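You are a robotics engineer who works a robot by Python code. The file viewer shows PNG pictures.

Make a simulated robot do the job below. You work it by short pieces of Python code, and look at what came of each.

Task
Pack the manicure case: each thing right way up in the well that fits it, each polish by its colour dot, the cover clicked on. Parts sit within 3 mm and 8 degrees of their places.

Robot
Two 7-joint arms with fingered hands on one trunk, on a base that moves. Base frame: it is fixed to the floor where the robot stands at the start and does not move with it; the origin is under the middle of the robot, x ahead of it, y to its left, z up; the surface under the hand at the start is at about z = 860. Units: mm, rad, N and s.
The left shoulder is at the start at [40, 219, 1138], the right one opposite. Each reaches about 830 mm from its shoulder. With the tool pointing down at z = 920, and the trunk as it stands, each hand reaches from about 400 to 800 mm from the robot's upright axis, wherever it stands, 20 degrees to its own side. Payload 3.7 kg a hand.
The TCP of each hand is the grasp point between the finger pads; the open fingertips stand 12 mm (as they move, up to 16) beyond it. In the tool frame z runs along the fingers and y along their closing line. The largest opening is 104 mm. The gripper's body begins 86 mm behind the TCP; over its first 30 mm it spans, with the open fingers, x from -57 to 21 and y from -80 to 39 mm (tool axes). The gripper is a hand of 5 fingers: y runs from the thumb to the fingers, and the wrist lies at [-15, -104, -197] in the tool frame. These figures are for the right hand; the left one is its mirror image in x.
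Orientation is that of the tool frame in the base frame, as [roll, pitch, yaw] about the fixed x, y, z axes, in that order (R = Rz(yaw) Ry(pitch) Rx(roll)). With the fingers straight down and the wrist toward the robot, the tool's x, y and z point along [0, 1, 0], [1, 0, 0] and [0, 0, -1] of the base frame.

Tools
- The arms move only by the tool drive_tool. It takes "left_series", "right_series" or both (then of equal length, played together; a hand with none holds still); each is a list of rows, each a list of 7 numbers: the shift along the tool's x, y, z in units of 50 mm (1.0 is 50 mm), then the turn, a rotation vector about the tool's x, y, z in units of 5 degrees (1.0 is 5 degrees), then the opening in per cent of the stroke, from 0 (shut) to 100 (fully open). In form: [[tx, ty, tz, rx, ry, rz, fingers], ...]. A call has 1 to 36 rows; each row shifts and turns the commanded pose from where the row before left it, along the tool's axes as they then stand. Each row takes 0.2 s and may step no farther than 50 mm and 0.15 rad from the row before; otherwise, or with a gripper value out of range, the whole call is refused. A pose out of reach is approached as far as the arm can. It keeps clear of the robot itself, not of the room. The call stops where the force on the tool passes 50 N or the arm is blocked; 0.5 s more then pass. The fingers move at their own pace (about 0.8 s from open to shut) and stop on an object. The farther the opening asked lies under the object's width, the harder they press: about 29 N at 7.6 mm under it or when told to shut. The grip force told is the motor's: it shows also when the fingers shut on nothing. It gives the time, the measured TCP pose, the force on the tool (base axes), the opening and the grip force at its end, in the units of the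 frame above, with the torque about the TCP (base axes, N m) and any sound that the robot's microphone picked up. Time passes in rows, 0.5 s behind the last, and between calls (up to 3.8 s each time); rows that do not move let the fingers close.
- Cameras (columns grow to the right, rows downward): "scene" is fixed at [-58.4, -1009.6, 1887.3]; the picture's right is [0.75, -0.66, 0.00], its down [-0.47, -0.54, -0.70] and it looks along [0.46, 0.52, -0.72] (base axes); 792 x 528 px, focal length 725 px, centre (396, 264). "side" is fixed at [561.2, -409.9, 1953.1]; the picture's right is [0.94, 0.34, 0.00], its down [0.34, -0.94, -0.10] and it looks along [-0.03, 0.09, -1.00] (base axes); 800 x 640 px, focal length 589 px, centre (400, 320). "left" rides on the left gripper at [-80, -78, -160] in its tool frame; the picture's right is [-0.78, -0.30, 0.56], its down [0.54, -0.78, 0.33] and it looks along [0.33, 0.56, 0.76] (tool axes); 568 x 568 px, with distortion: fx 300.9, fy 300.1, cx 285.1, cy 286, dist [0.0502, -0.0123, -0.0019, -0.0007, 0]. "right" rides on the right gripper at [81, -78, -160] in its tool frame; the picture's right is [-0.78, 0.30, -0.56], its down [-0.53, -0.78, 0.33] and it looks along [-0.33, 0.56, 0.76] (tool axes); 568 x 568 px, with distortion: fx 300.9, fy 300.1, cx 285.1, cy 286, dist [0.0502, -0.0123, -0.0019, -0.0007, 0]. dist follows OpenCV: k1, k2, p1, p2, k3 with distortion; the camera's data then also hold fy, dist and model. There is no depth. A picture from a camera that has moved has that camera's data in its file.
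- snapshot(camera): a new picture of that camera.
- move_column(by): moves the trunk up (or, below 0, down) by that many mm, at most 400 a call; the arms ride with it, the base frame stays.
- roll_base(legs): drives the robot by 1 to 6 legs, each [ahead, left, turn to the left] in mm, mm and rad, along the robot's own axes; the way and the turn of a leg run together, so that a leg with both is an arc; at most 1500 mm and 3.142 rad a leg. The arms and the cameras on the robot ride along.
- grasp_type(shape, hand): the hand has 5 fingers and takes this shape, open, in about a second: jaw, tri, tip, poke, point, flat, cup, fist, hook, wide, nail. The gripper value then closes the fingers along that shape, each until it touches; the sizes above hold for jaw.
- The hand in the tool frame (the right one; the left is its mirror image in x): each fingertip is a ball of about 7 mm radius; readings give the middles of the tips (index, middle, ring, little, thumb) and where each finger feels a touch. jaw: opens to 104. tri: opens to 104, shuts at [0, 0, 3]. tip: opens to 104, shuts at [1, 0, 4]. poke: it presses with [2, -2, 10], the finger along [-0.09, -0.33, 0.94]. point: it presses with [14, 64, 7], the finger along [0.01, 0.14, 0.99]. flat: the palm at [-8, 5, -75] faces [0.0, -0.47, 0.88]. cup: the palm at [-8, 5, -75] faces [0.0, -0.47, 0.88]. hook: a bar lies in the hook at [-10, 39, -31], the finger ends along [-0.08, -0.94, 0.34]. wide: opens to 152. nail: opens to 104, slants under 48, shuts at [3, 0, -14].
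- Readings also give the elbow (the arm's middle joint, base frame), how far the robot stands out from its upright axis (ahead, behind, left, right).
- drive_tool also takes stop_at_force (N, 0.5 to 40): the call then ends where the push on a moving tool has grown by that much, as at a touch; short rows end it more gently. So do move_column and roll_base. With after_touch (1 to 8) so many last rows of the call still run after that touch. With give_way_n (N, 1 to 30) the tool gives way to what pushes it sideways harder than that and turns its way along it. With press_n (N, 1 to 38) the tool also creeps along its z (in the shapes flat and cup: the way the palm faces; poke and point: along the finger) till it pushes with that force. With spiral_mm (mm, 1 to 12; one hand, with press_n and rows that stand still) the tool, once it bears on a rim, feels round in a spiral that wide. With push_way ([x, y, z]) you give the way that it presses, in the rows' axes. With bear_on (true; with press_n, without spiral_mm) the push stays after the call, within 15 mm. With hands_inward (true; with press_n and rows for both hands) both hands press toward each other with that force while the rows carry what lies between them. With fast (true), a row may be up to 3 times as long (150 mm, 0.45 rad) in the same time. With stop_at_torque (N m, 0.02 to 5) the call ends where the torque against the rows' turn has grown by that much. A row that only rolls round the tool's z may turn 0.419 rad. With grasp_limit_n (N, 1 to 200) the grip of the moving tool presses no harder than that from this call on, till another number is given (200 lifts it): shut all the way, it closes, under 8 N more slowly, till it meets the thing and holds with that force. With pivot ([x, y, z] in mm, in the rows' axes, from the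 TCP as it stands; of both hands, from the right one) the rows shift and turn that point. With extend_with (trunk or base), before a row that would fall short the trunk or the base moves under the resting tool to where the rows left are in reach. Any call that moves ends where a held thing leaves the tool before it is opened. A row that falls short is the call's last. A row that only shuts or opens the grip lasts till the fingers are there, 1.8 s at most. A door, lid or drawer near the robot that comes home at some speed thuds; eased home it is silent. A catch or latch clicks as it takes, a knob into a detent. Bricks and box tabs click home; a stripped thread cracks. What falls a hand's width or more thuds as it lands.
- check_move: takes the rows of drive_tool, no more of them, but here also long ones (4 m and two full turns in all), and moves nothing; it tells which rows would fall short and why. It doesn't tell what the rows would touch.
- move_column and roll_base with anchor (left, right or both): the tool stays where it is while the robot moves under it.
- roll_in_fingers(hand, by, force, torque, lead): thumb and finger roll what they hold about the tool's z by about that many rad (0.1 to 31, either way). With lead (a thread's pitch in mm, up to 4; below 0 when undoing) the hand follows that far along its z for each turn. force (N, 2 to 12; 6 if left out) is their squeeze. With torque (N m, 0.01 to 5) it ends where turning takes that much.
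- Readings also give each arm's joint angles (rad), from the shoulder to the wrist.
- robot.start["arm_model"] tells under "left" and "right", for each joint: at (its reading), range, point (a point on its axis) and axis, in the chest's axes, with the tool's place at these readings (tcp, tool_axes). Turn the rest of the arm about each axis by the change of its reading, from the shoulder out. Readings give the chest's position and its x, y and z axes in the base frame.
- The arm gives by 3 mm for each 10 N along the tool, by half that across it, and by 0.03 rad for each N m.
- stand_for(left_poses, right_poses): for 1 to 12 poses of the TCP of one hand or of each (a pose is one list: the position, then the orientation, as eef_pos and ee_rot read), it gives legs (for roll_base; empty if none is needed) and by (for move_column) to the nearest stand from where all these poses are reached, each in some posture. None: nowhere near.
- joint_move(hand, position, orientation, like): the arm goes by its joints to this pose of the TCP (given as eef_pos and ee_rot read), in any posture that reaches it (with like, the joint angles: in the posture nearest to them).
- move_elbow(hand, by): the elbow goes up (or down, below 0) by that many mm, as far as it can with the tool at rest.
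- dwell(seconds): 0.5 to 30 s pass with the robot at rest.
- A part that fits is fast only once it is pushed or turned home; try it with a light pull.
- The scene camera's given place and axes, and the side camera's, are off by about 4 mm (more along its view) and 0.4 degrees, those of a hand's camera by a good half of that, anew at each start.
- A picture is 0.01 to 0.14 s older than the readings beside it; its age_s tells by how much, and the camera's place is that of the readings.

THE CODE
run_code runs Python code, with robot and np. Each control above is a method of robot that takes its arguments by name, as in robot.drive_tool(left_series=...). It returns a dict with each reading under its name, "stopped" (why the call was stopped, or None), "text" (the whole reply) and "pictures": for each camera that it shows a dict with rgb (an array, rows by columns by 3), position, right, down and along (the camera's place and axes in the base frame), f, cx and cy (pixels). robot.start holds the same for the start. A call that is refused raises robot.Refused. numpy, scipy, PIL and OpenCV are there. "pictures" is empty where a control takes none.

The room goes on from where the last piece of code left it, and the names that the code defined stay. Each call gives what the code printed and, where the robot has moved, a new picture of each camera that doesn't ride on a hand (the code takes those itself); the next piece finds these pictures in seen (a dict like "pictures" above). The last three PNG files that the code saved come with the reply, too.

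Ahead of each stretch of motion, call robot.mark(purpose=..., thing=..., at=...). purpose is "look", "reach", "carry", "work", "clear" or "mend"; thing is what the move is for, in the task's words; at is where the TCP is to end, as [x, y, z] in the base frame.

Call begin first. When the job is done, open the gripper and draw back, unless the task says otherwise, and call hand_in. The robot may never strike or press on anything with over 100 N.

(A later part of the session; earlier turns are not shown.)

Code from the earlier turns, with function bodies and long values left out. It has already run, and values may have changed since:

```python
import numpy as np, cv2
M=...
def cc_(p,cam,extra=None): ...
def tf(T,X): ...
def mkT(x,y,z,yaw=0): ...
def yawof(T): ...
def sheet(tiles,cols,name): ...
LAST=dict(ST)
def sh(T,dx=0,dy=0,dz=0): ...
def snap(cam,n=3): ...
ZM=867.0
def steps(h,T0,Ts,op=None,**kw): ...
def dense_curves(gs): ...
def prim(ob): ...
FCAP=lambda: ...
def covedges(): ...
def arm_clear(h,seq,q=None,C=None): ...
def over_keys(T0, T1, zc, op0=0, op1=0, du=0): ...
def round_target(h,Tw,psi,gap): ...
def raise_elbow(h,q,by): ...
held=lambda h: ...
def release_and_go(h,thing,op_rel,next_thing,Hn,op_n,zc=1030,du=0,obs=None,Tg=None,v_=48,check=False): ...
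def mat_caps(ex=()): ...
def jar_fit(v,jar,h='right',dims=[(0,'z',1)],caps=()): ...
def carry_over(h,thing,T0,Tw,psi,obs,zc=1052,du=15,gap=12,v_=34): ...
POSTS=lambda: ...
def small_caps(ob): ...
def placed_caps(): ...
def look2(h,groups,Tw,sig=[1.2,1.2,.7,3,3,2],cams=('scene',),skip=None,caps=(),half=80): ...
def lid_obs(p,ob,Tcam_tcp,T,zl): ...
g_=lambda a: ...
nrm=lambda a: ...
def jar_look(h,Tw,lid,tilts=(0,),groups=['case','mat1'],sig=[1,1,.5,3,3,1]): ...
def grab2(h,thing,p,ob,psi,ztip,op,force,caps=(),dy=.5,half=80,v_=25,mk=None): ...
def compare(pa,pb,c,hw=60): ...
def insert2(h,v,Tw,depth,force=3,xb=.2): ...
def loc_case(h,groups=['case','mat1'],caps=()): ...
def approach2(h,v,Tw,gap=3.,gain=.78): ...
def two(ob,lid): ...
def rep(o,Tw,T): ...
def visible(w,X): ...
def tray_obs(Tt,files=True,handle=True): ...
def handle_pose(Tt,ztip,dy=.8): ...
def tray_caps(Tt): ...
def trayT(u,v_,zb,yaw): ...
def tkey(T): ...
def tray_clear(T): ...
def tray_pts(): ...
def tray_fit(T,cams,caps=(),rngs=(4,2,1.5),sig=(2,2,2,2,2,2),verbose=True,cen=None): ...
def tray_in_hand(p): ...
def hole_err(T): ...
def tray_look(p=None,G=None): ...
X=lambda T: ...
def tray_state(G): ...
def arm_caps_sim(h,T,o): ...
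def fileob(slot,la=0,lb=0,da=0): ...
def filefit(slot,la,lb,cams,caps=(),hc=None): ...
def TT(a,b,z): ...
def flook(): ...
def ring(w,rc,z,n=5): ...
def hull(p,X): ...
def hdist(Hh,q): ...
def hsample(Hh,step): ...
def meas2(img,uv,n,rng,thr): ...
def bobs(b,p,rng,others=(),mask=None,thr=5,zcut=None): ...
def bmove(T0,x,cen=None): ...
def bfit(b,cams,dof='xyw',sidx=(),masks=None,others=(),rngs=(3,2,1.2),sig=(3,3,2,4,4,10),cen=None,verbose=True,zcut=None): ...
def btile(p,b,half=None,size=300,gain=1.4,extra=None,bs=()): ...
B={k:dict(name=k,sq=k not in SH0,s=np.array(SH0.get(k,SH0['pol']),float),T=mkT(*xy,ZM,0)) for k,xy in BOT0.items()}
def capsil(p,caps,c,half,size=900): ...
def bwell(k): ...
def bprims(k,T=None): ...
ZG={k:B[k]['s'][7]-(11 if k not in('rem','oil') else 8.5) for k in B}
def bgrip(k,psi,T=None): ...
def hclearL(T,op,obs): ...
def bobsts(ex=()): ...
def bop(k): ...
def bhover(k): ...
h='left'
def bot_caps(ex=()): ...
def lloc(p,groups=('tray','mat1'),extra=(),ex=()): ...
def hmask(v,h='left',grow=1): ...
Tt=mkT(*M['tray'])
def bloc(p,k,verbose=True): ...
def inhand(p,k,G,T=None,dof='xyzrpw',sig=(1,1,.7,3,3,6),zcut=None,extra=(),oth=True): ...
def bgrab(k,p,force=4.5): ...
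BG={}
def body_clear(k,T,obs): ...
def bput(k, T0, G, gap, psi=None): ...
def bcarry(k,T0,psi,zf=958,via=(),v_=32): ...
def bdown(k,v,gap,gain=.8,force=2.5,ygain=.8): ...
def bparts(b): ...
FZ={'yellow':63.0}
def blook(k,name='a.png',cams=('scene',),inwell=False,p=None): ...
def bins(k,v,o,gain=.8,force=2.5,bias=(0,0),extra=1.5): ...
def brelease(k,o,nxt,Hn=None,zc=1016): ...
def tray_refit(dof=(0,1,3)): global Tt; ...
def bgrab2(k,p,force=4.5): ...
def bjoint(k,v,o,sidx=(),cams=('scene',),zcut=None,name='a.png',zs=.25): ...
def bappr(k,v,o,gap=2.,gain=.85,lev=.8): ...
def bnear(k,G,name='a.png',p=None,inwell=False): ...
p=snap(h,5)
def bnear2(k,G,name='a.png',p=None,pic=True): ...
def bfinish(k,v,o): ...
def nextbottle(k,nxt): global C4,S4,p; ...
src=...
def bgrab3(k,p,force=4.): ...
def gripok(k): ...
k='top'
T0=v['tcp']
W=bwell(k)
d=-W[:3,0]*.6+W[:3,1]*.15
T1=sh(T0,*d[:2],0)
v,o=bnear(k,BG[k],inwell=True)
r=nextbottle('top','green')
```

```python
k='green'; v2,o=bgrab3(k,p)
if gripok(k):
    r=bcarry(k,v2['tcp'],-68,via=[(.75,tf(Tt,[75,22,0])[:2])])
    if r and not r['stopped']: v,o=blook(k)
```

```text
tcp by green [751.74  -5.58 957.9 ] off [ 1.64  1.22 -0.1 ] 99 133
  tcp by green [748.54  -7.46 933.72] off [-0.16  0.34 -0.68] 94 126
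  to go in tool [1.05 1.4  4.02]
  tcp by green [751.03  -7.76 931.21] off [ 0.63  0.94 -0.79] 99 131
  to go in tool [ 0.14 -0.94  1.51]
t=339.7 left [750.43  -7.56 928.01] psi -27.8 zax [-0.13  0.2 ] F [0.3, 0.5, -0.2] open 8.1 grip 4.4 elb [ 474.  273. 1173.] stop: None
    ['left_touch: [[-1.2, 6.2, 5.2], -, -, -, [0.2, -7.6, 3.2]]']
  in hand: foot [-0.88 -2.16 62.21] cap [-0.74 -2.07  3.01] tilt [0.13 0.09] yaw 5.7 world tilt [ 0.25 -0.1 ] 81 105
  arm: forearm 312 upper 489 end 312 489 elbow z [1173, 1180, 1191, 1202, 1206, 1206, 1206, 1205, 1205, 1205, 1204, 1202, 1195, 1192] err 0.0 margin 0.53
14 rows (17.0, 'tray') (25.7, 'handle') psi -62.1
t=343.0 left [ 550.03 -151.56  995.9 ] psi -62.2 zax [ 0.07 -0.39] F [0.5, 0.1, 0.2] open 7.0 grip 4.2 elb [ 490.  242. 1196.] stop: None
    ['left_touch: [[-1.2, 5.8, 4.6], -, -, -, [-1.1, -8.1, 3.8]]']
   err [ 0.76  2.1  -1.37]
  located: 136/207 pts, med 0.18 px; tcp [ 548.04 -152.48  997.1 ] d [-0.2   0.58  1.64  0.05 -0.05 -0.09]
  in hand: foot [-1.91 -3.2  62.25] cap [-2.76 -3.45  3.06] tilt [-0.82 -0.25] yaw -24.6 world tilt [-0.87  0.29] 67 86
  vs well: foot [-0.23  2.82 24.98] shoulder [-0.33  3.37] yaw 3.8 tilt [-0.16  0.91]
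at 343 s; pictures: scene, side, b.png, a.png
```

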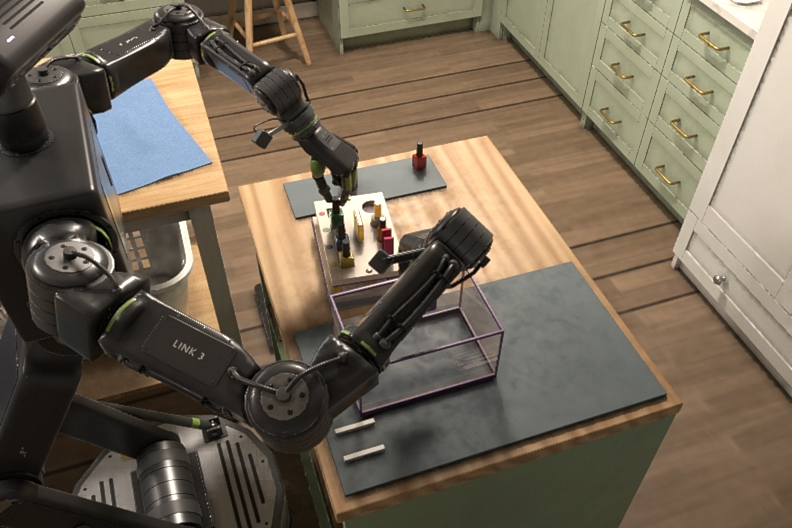

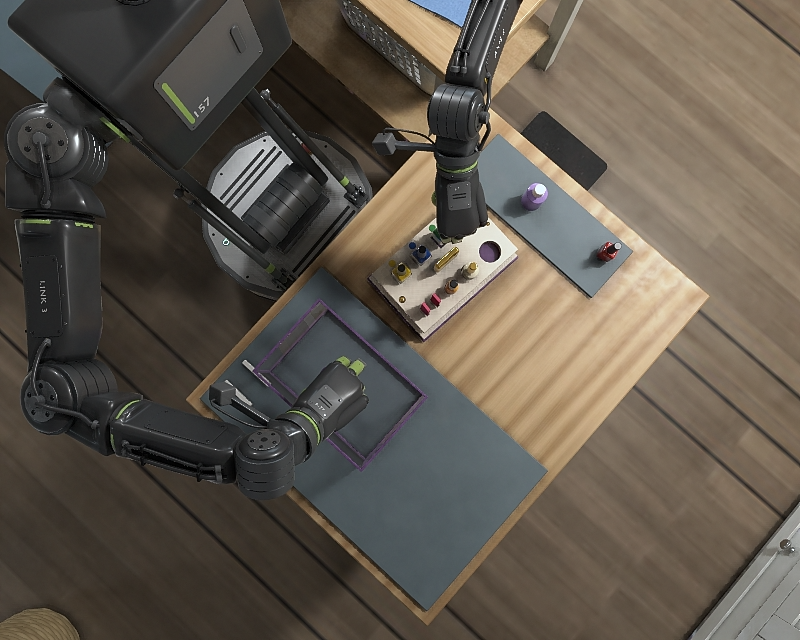

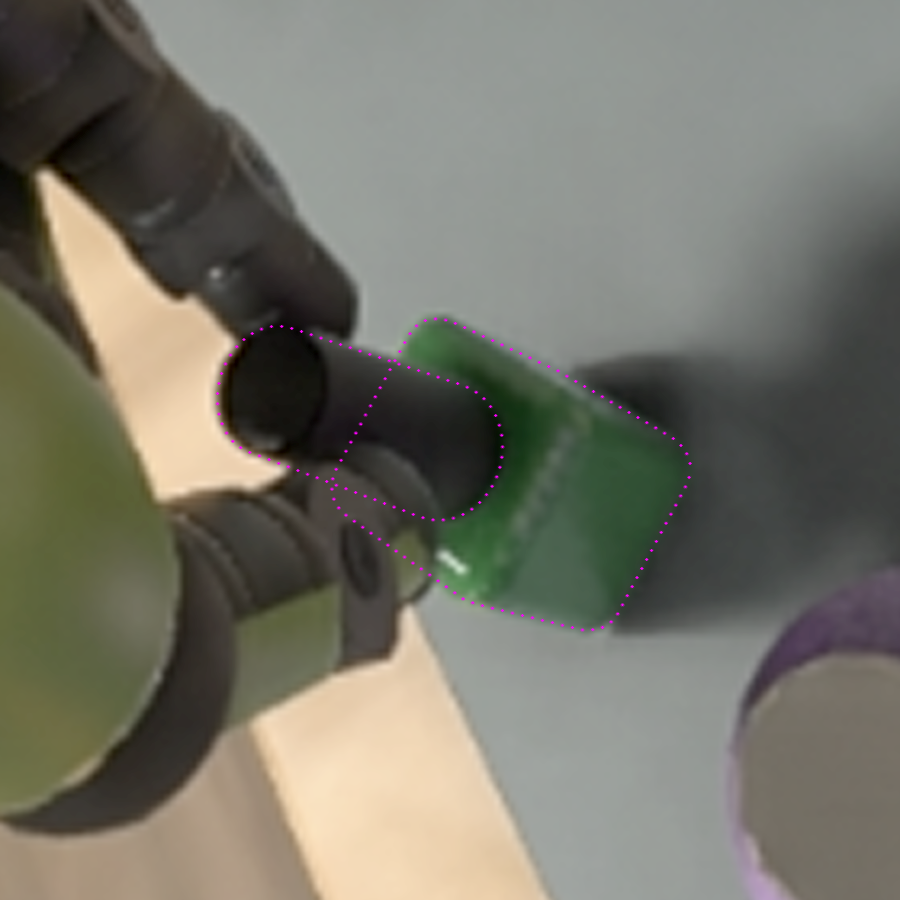

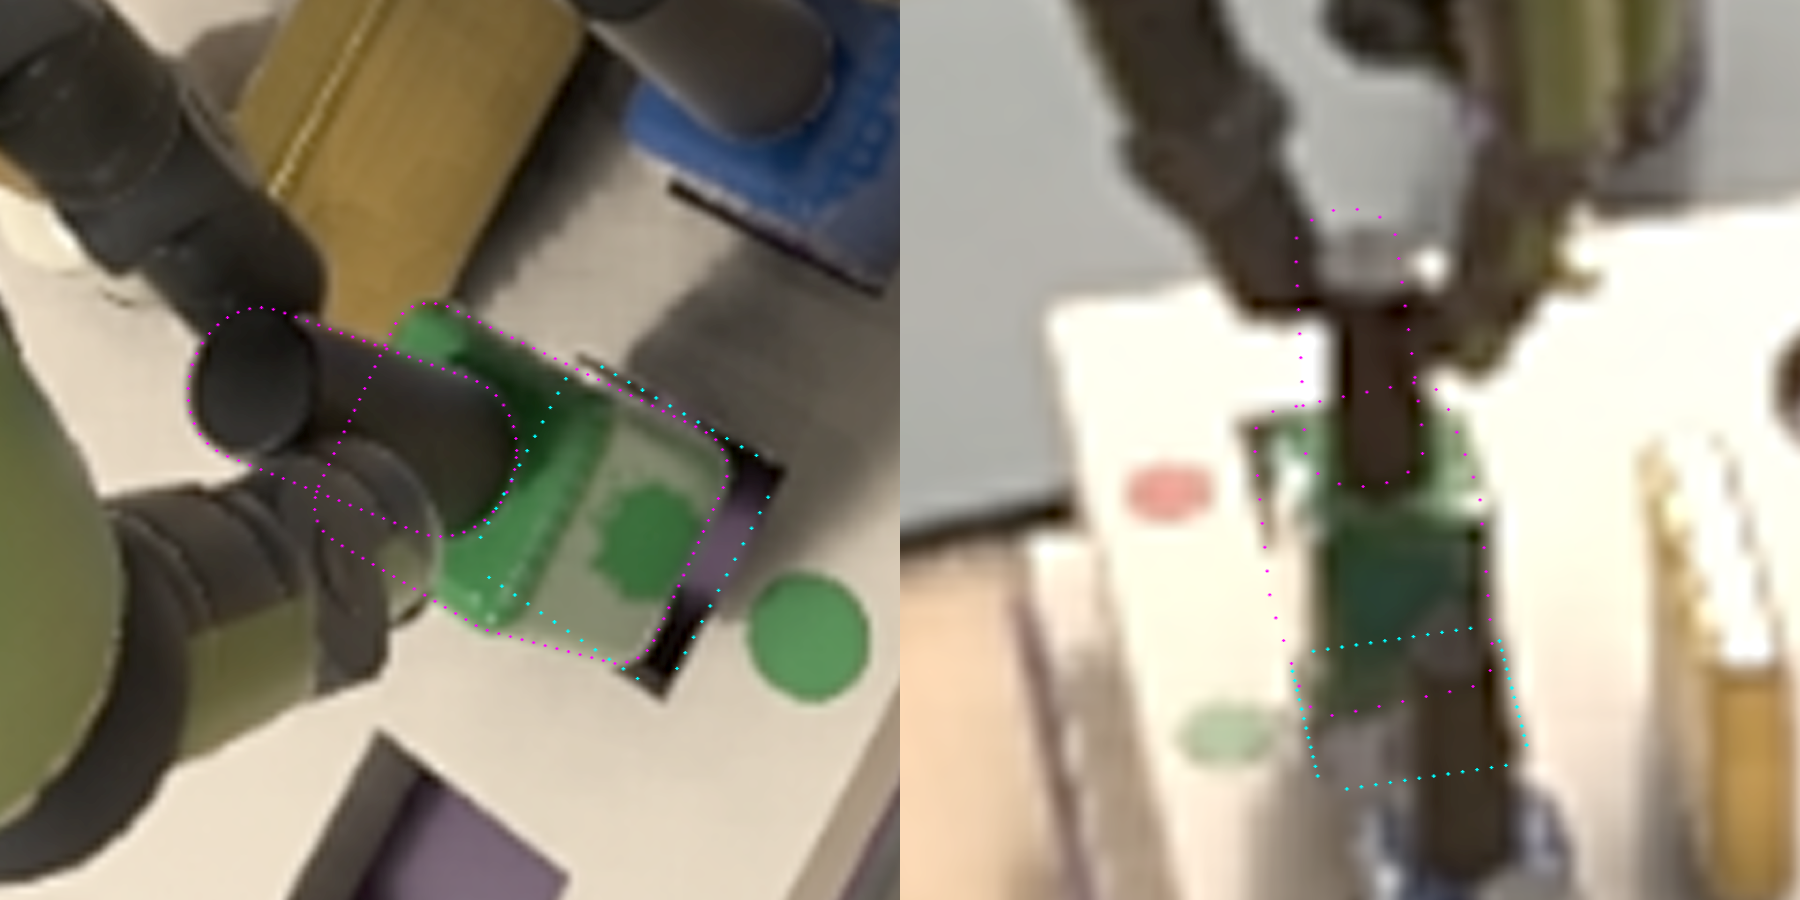

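```python
def setFZ(k,v,fz):
    G=BG[k].copy(); c=np.array([-80,-78,-160.]); s_=(fz-c[2])/(G[2,3]-c[2]); cap=tf(G,[0,0,ZG[k]]); d=(cap-c)/(cap[2]-c[2])*(fz-G[2,3]); G[:3,3]+=d; BG[k]=G; FZ[k]=fz
    _,o,G=inhand(v['p'],k,G,v['tcp'],extra=tray_caps(Tt)[:2],sig=(1.5,1.5,.1,3,3,6)); BG[k]=G; return o
Cq=cc_(snap('scene',16),'scene'); ts=[]; G_=BG[k].copy(); os_={}
for fz in (62.2,63.2,64.2,65.2):
    BG[k]=G_.copy(); o_=setFZ(k,v,fz); os_[fz]=(o_,BG[k].copy()); D=np.linalg.inv(bwell(k))@o_['T']; print(fz,D[:3,3],np.degrees(D[:2,2])); ts.append(btile(Cq,o_,22,480))
sheet(ts,4,'a.png')
```

```text
in hand: foot [-1.93 -3.21 62.2 ] cap [-2.8  -3.48  3.  ] tilt [-0.84 -0.26] yaw -24.6 world tilt [-0.9   0.29] 67 86
62.2 [-0.24  2.84 25.04] [-0.17  0.93]
  in hand: foot [-1.58 -2.94 63.19] cap [-2.31 -3.07  3.99] tilt [-0.71 -0.12] yaw -24.5 world tilt [-0.72  0.23] 64 85
63.2 [-0.1   2.42 24.04] [-0.14  0.74]
  in hand: foot [-1.35 -2.65 64.18] cap [-1.84 -2.69  4.98] tilt [-0.48 -0.04] yaw -24.7 world tilt [-0.48  0.26] 65 85
64.2 [-0.08  2.04 23.05] [0.   0.55]
  in hand: foot [-1.08 -2.41 65.17] cap [-1.34 -2.21  5.97] tilt [-0.25  0.2 ] yaw -25.0 world tilt [-0.17  0.16] 60 83
65.2 [ 0.    1.69 22.06] [0.06 0.22]
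at 343 s; pictures: a.png
```

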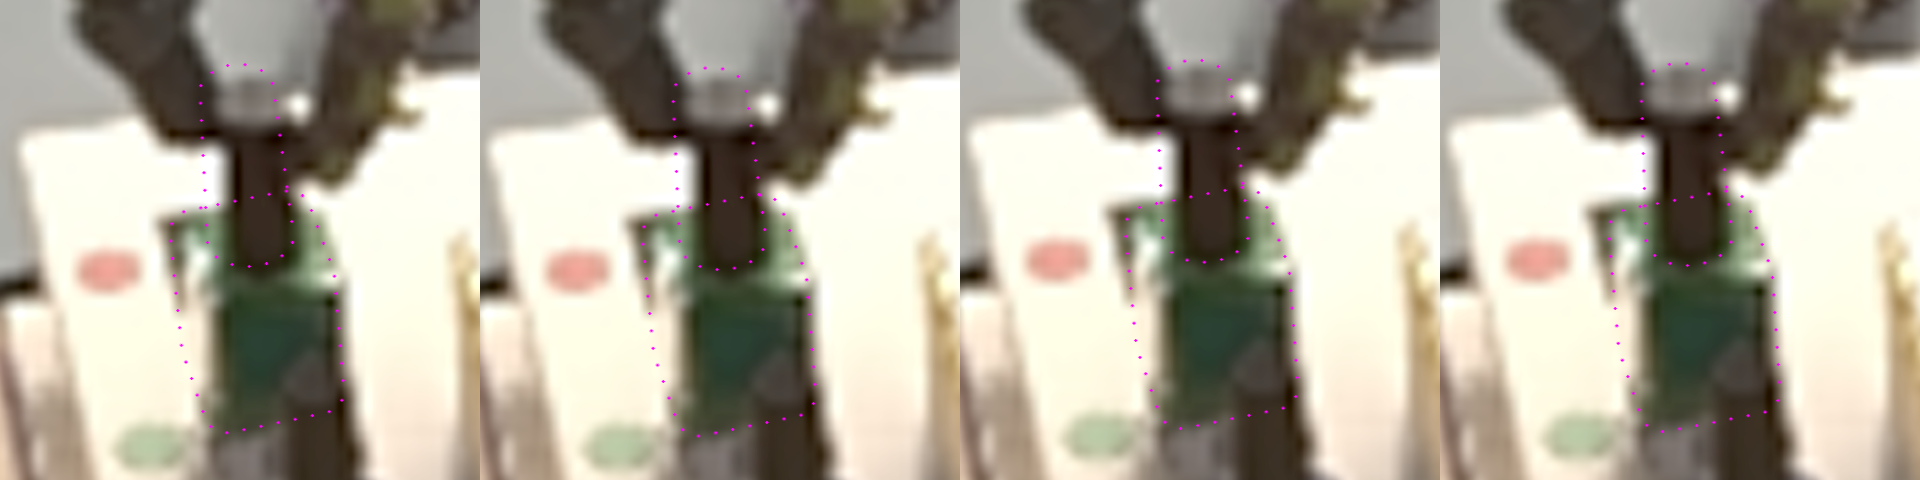

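```python
BG[k]=os_[64.2][1]; o=setFZ(k,v,64.6)
v,o=bfinish(k,v,o)
```

```text
in hand: foot [-1.26 -2.57 64.58] cap [-1.62 -2.44  5.39] tilt [-0.35  0.12] yaw -24.9 world tilt [-0.28  0.18] 63 85
t=343.7 left [ 547.84 -153.18  992.6 ] psi -65.6 zax [-0.12 -0.28] F [0.3, 0.0, -0.4] open 7.0 grip 3.5 elb [ 490.  241. 1192.] stop: None
    ['left_touch: [[-1.1, 5.8, 5.1], -, -, -, [-1.3, -8.3, 4.0]]']
  located: 145/205 pts, med 0.17 px; tcp [ 548.36 -152.96  992.23] d [-0.25  0.62  1.28  0.03  0.03 -0.11]
   kept vs well: foot [-0.04  1.57 17.79] shoulder [-0.09  1.69] yaw 0.2 tilt [-0.08  0.19] 297 445
   fit  vs well: foot [-0.    1.56 17.79] shoulder [-0.07  1.7 ] yaw 0.1 tilt [-0.11  0.23] 61 84
   cap in hand [-1.63 -2.47  5.38]
t=346.1 left [ 548.26 -153.46  975.33] psi -65.6 zax [-0.12 -0.28] F [-0.6, 0.4, 1.0] open 7.1 grip 4.2 elb [ 488.  244. 1184.] stop: stopped in row 8 (left hand): the force on the tool changed by as much as was asked; the c
    ['left_touch: [[-1.5, 6.7, 5.1], -, -, -, [-0.8, -8.2, 4.0]]']
   foot now 0.9 over the floor
  located: 131/194 pts, med 0.16 px; tcp [ 549.17 -153.45  974.81] d [ 0.65  1.43  1.13  0.07 -0.03 -0.16]
   kept vs well: foot [-0.08  0.67  0.37] shoulder [-0.13  0.78] yaw 0.0 tilt [-0.09  0.19] 297 445
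   fit  vs well: foot [0.38 0.75 0.75] shoulder [0.15 0.68] yaw -0.2 tilt [-0.37 -0.11] 47 63
at 346 s; pictures: scene, side, b.png, a.png
```

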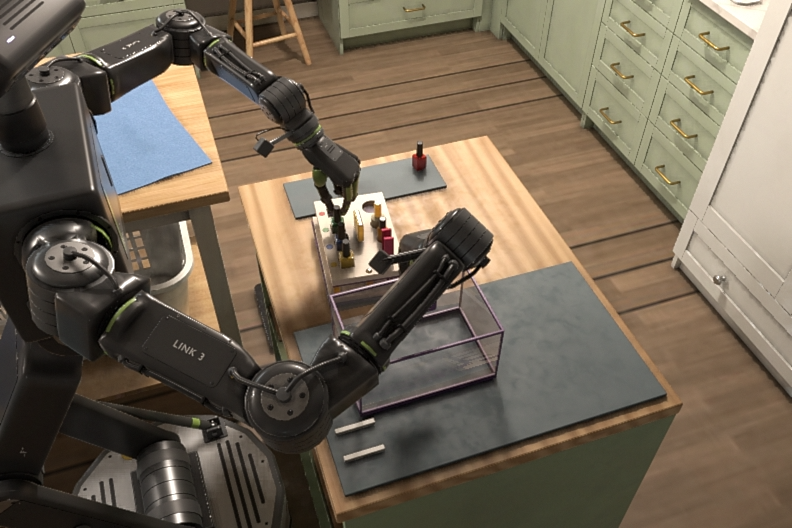

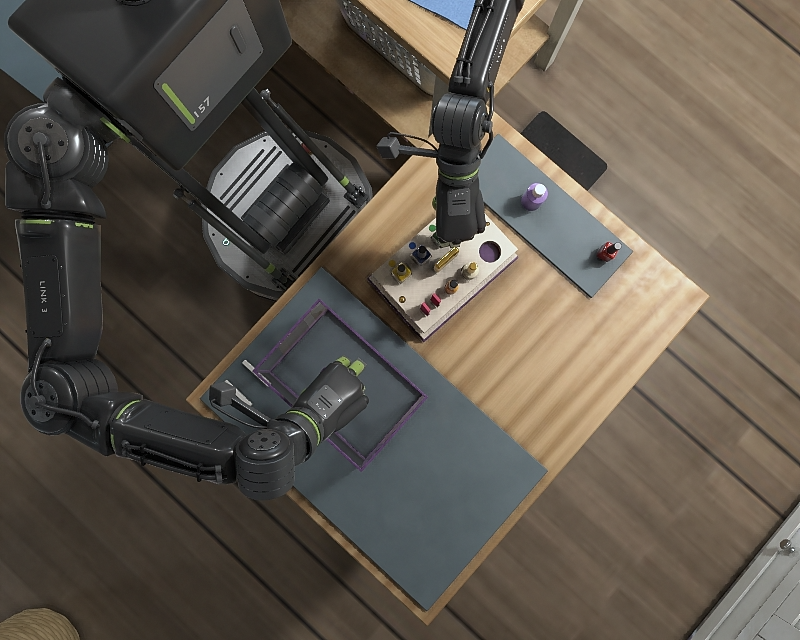

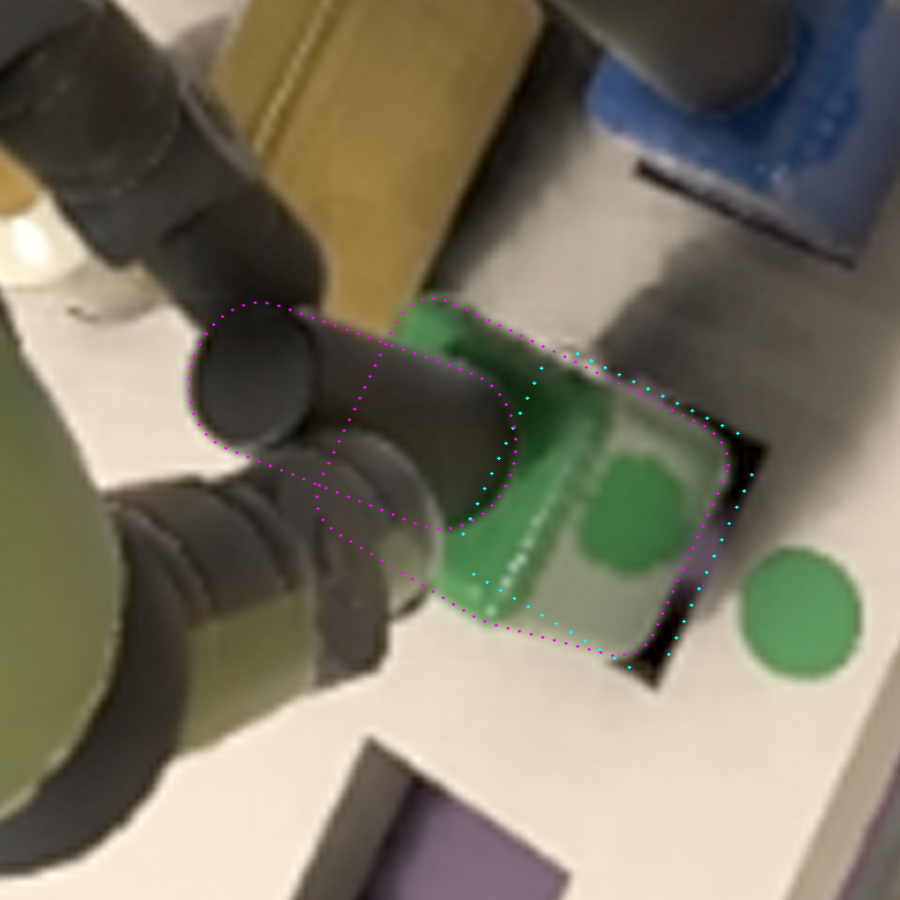

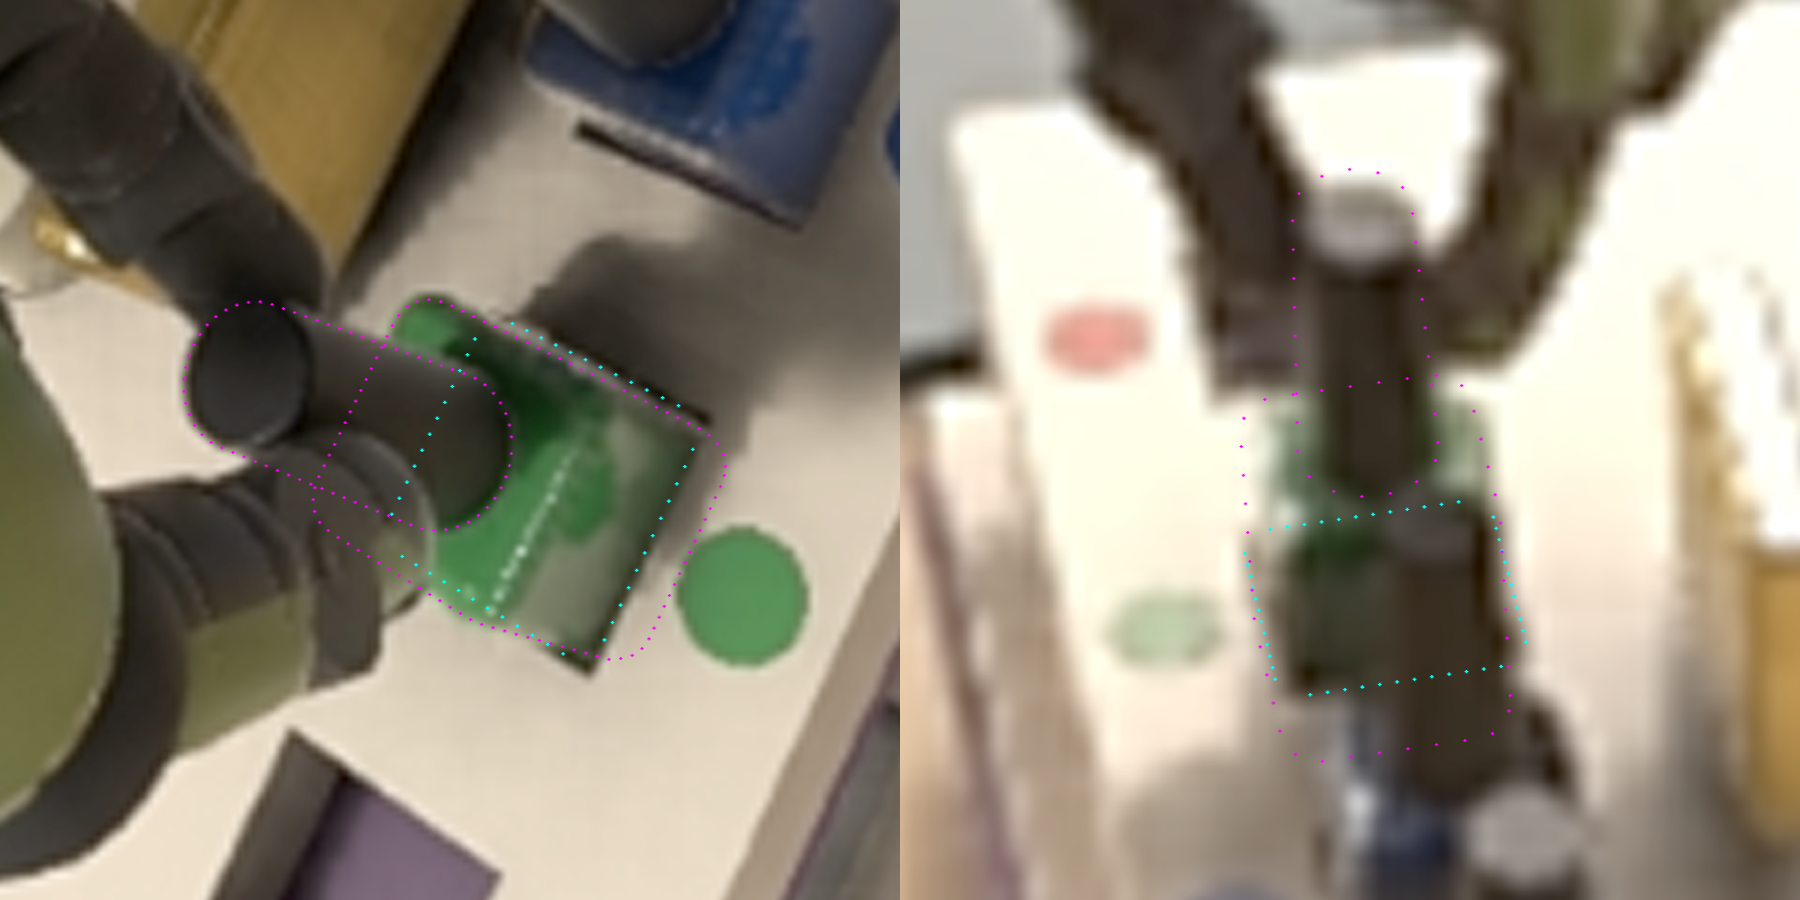

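```python
r=nextbottle('green','red')
```

```text
11 rows; clear [3.6, 3.7, 19.6, 37.5, 52.1, 82.3, 88.9, 92.1, 64.4, 42.5, 22.1, 15.7]
  arm: forearm 309 upper 459 end 424 459 elbow z [1188, 1200, 1204, 1205, 1206, 1205, 1203, 1200, 1194, 1183, 1179] err 0.0 margin 0.55
t=347.4 left [ 548.97 -153.65  974.41] psi -65.6 zax [-0.12 -0.28] F [-0.1, -0.7, -0.7] open 28.1 grip 0.1 elb [ 488.  244. 1184.] stop: None
t=350.0 left [847.77 -62.15 960.71] psi -27.7 zax [ 0.08 -0.17] F [-1.1, 0.2, 0.1] open 27.6 grip 0.1 elb [ 506.  153. 1178.] stop: None
   err [2.47 0.25 0.51]
tray [ 567.72 -190.59  924.05   61.49] 561 med 0.18
at 350 s; pictures: scene, side, c.png
```

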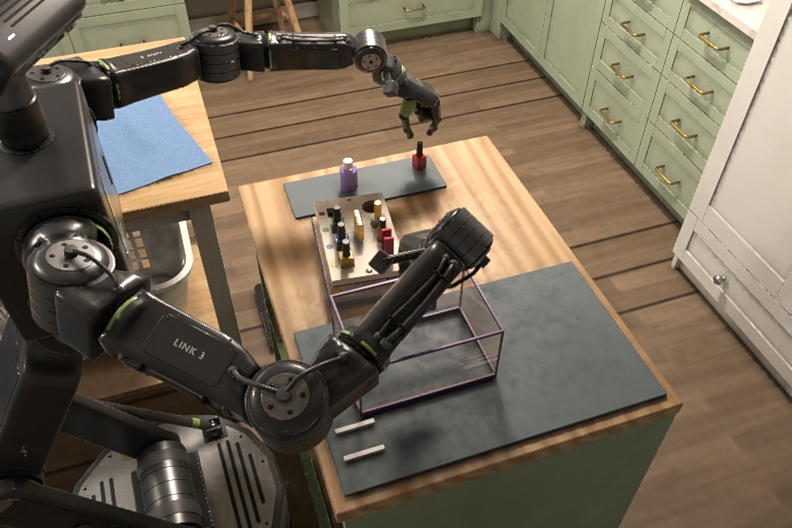

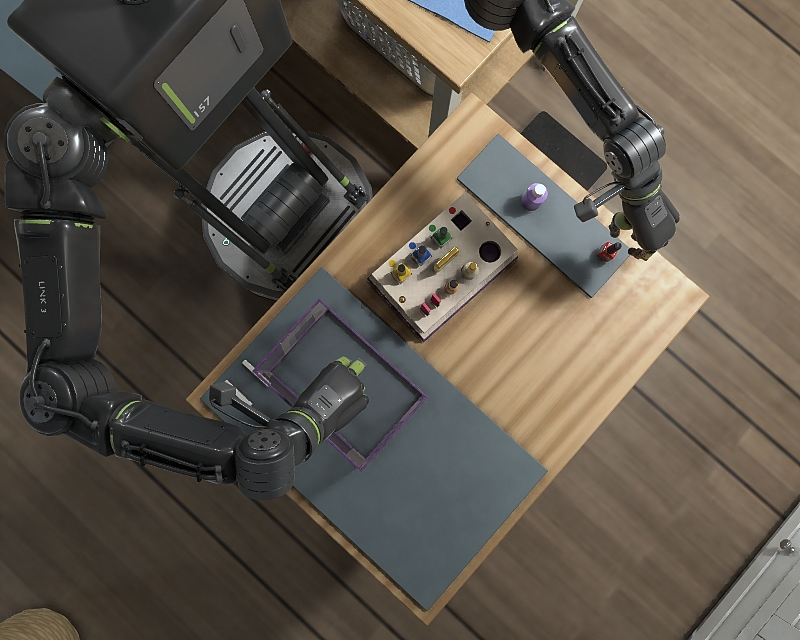

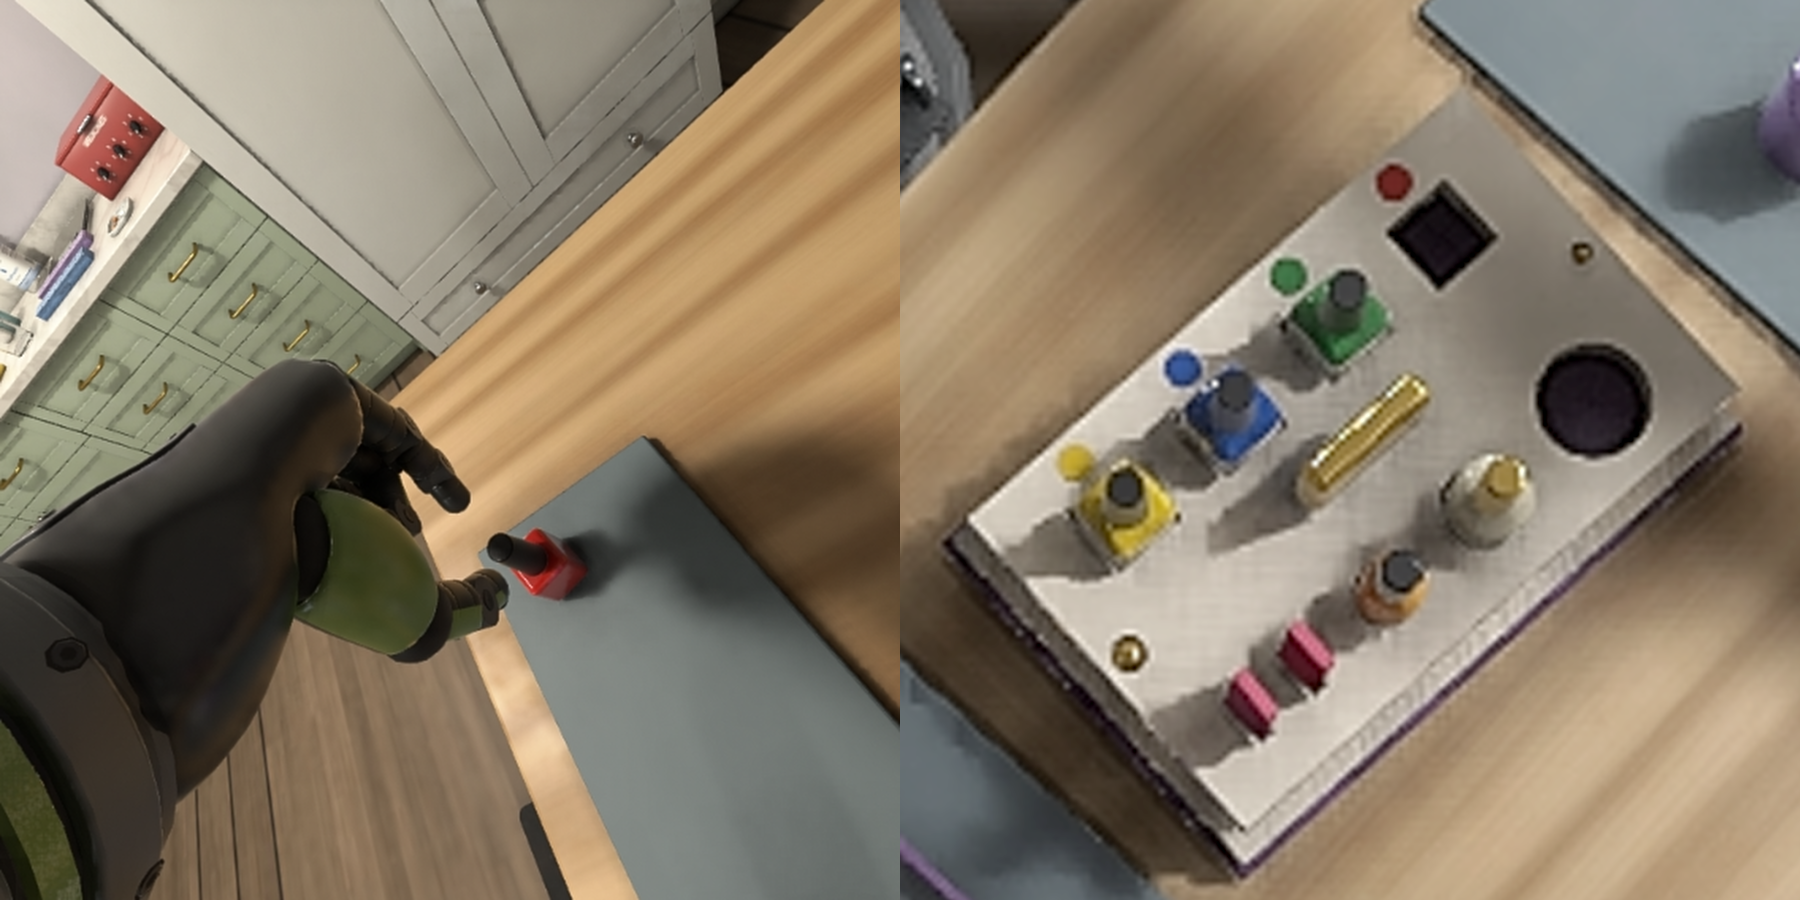

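```python
M['tray']=np.array([567.8,-190.5,924.05,61.58]); Tt=mkT(*M['tray'])
def touchFZ(k,v,o):
    tc=LAST['left_touch']; t=(np.array(tc[0])+np.array(tc[4]))/2; c=tf(BG[k],[0,0,ZG[k]]); d=((c[0]-t[0]-.1)+(c[1]-t[1]+1.15))/2/-.49; print('   touch says dz %.1f'%d)
    if abs(d)>.8:
        o=setFZ(k,v,FZ[k]+.75*d); D=np.linalg.inv(bwell(k))@o['T']; print('   vs well',D[:3,3],np.degrees(D[:2,2]),'yaw %.1f'%((yawof(D)+45)%90-45))
        Xw=dense_curves(['tray'])['tray.'+k][0]; sheet([btile(v['pc'],o,60,900,extra=Xw),btile(cc_(snap('scene',12),'scene'),o,25,900,extra=Xw)],2,'a.png')
    return o
k='red'; v2,o=bgrab3(k,p)
if gripok(k):
    r=bcarry(k,v2['tcp'],-46)
    if r and not r['stopped']: v,o=blook(k); o=touchFZ(k,v,o)
```

```text
tcp by red [847.86 -60.71 960.01] off [0.16 1.69 0.01] 113 134
  tcp by red [845.66 -62.29 930.4 ] off [ 0.36  0.91 -0.7 ] 105 132
  to go in tool [-0.26  0.04  0.7 ]
t=353.2 left [844.86 -62.49 929.9 ] psi -28.4 zax [-0.3   0.36] F [0.4, -0.6, -0.4] open 11.3 grip 3.9 elb [ 504.  149. 1162.] stop: None
    ['left_touch: [[-0.8, 7.7, 3.3], -, -, -, [-0.4, -5.7, 3.0]]']
  in hand: foot [-0.26  0.33 62.95] cap [-0.07  0.07  3.75] tilt [ 0.18 -0.25] yaw -13.3 world tilt [ 0.15 -0.03] 84 106
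  arm: forearm 331 upper 451 end 331 489 elbow z [1161, 1170, 1184, 1196, 1199, 1199, 1199, 1199, 1199, 1199, 1199, 1197, 1191, 1188] err 0.0 margin 0.44
14 rows (17.3, 'tray') (33.5, 'green.cap') psi -43.5
t=356.4 left [ 568.46 -108.99  997.57] psi -43.2 zax [0.42 0.15] F [-0.5, -0.5, 0.4] open 11.4 grip 3.8 elb [ 480.  266. 1188.] stop: None
    ['left_touch: [[-1.2, 8.5, 4.1], -, -, -, [-0.1, -5.8, 3.0]]']
   err [-1.9   0.31 -0.43]
  located: 149/180 pts, med 0.12 px; tcp [ 567.67 -109.45  999.22] d [ 0.1  -0.06  1.23  0.04 -0.07 -0.03]
  in hand: foot [-0.72  0.22 62.93] cap [-0.16  0.23  3.73] tilt [0.54 0.01] yaw -28.1 world tilt [-0.05  0.29] 83 112
  vs well: foot [-1.51  2.15 26.44] shoulder [-1.37  2.26] yaw 0.3 tilt [0.23 0.18]
   touch says dz -0.4
at 356 s; pictures: scene, side, b.png, a.png
```

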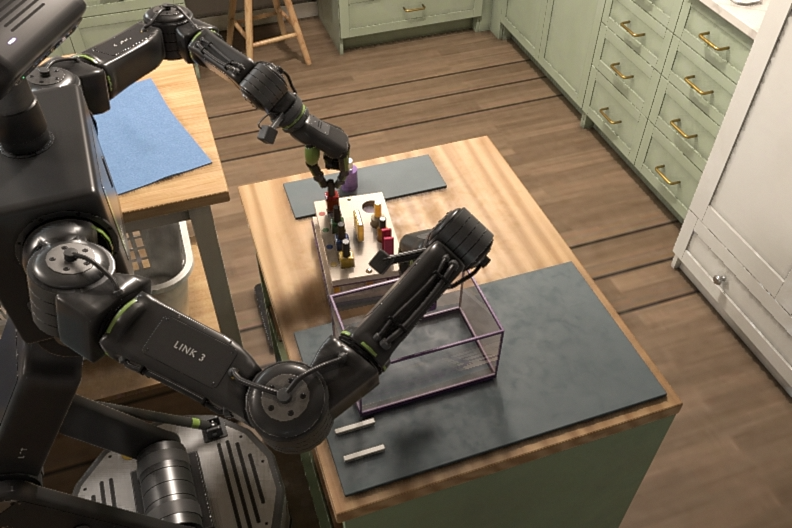

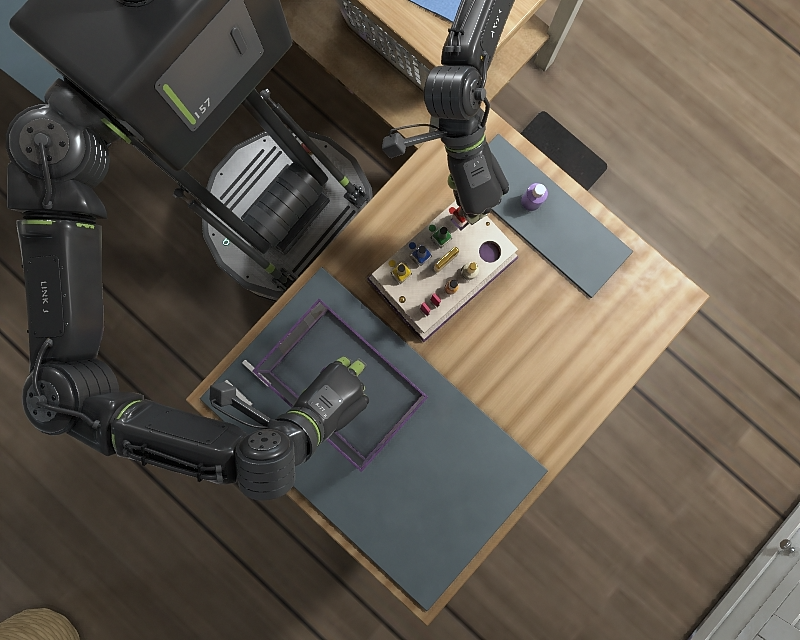

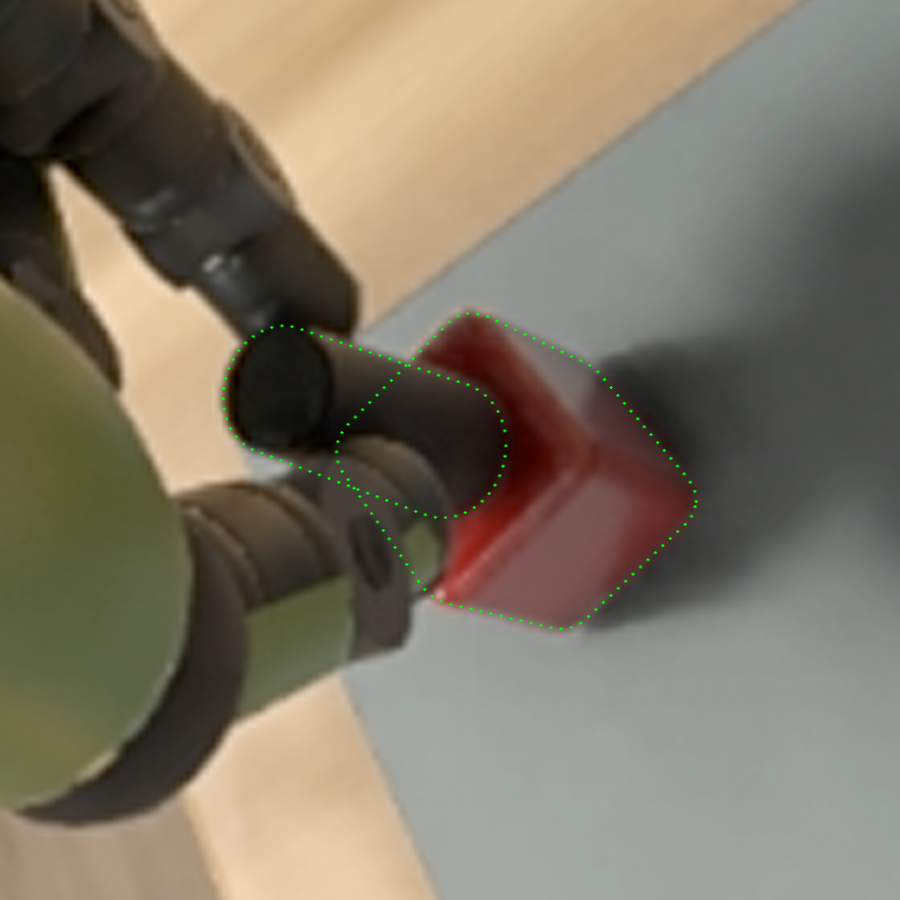

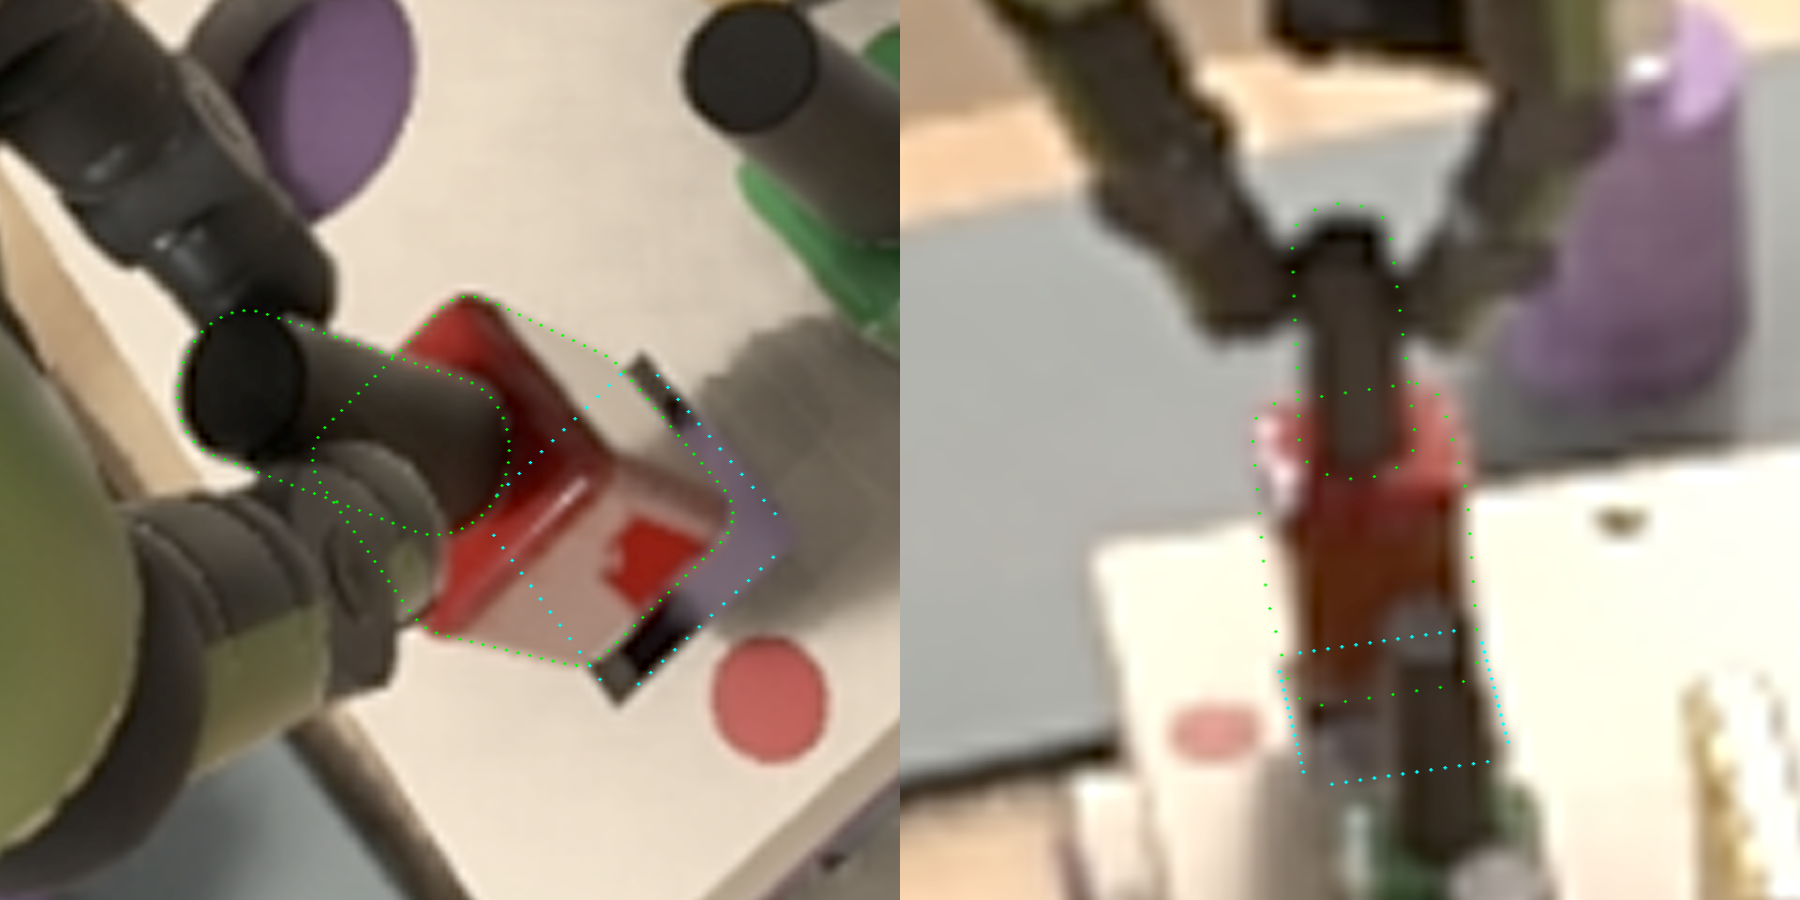

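```python
v,o=bfinish(k,v,o)
```

```text
t=357.5 left [ 569.37 -109.85  986.72] psi -43.7 zax [0.46 0.27] F [0.3, -0.1, -0.7] open 11.4 grip 4.0 elb [ 478.  267. 1182.] stop: None
    ['left_touch: [[-0.9, 8.5, 3.3], -, -, -, [-0.3, -5.7, 1.9]]']
  located: 124/164 pts, med 0.18 px; tcp [ 569.66 -109.98  987.43] d [ 0.55  1.76  2.21  0.02 -0.11 -0.06]
   kept vs well: foot [-1.01  0.16 14.65] shoulder [-0.88  0.27] yaw -0.2 tilt [0.22 0.18] 263 486
   fit  vs well: foot [-1.28  0.33 14.67] shoulder [-1.01  0.29] yaw -0.4 tilt [ 0.44 -0.07] 87 111
   cap in hand [-0.17  0.32  3.71]
t=359.4 left [ 571.76 -111.28  974.63] psi -43.2 zax [0.34 0.15] F [-0.2, 0.9, 0.1] open 10.3 grip 4.3 elb [ 480.  265. 1176.] stop: None
    ['left_touch: [[-0.6, 8.3, 3.9], -, -, -, [-1.0, -5.8, 3.1]]']
   foot now 1.9 over the floor
  located: 119/152 pts, med 0.14 px; tcp [ 571.69 -110.62  973.78] d [ 0.71  0.5   0.61  0.01 -0.07 -0.02]
   kept vs well: foot [-0.85 -1.67  1.02] shoulder [-0.59 -1.77] yaw 0.1 tilt [ 0.42 -0.16] 263 486
   fit  vs well: foot [-0.3   0.5   1.34] shoulder [-0.69 -0.83] yaw 1.4 tilt [-0.64 -2.18] 47 65
at 359 s; pictures: scene, side, b.png, a.png
```

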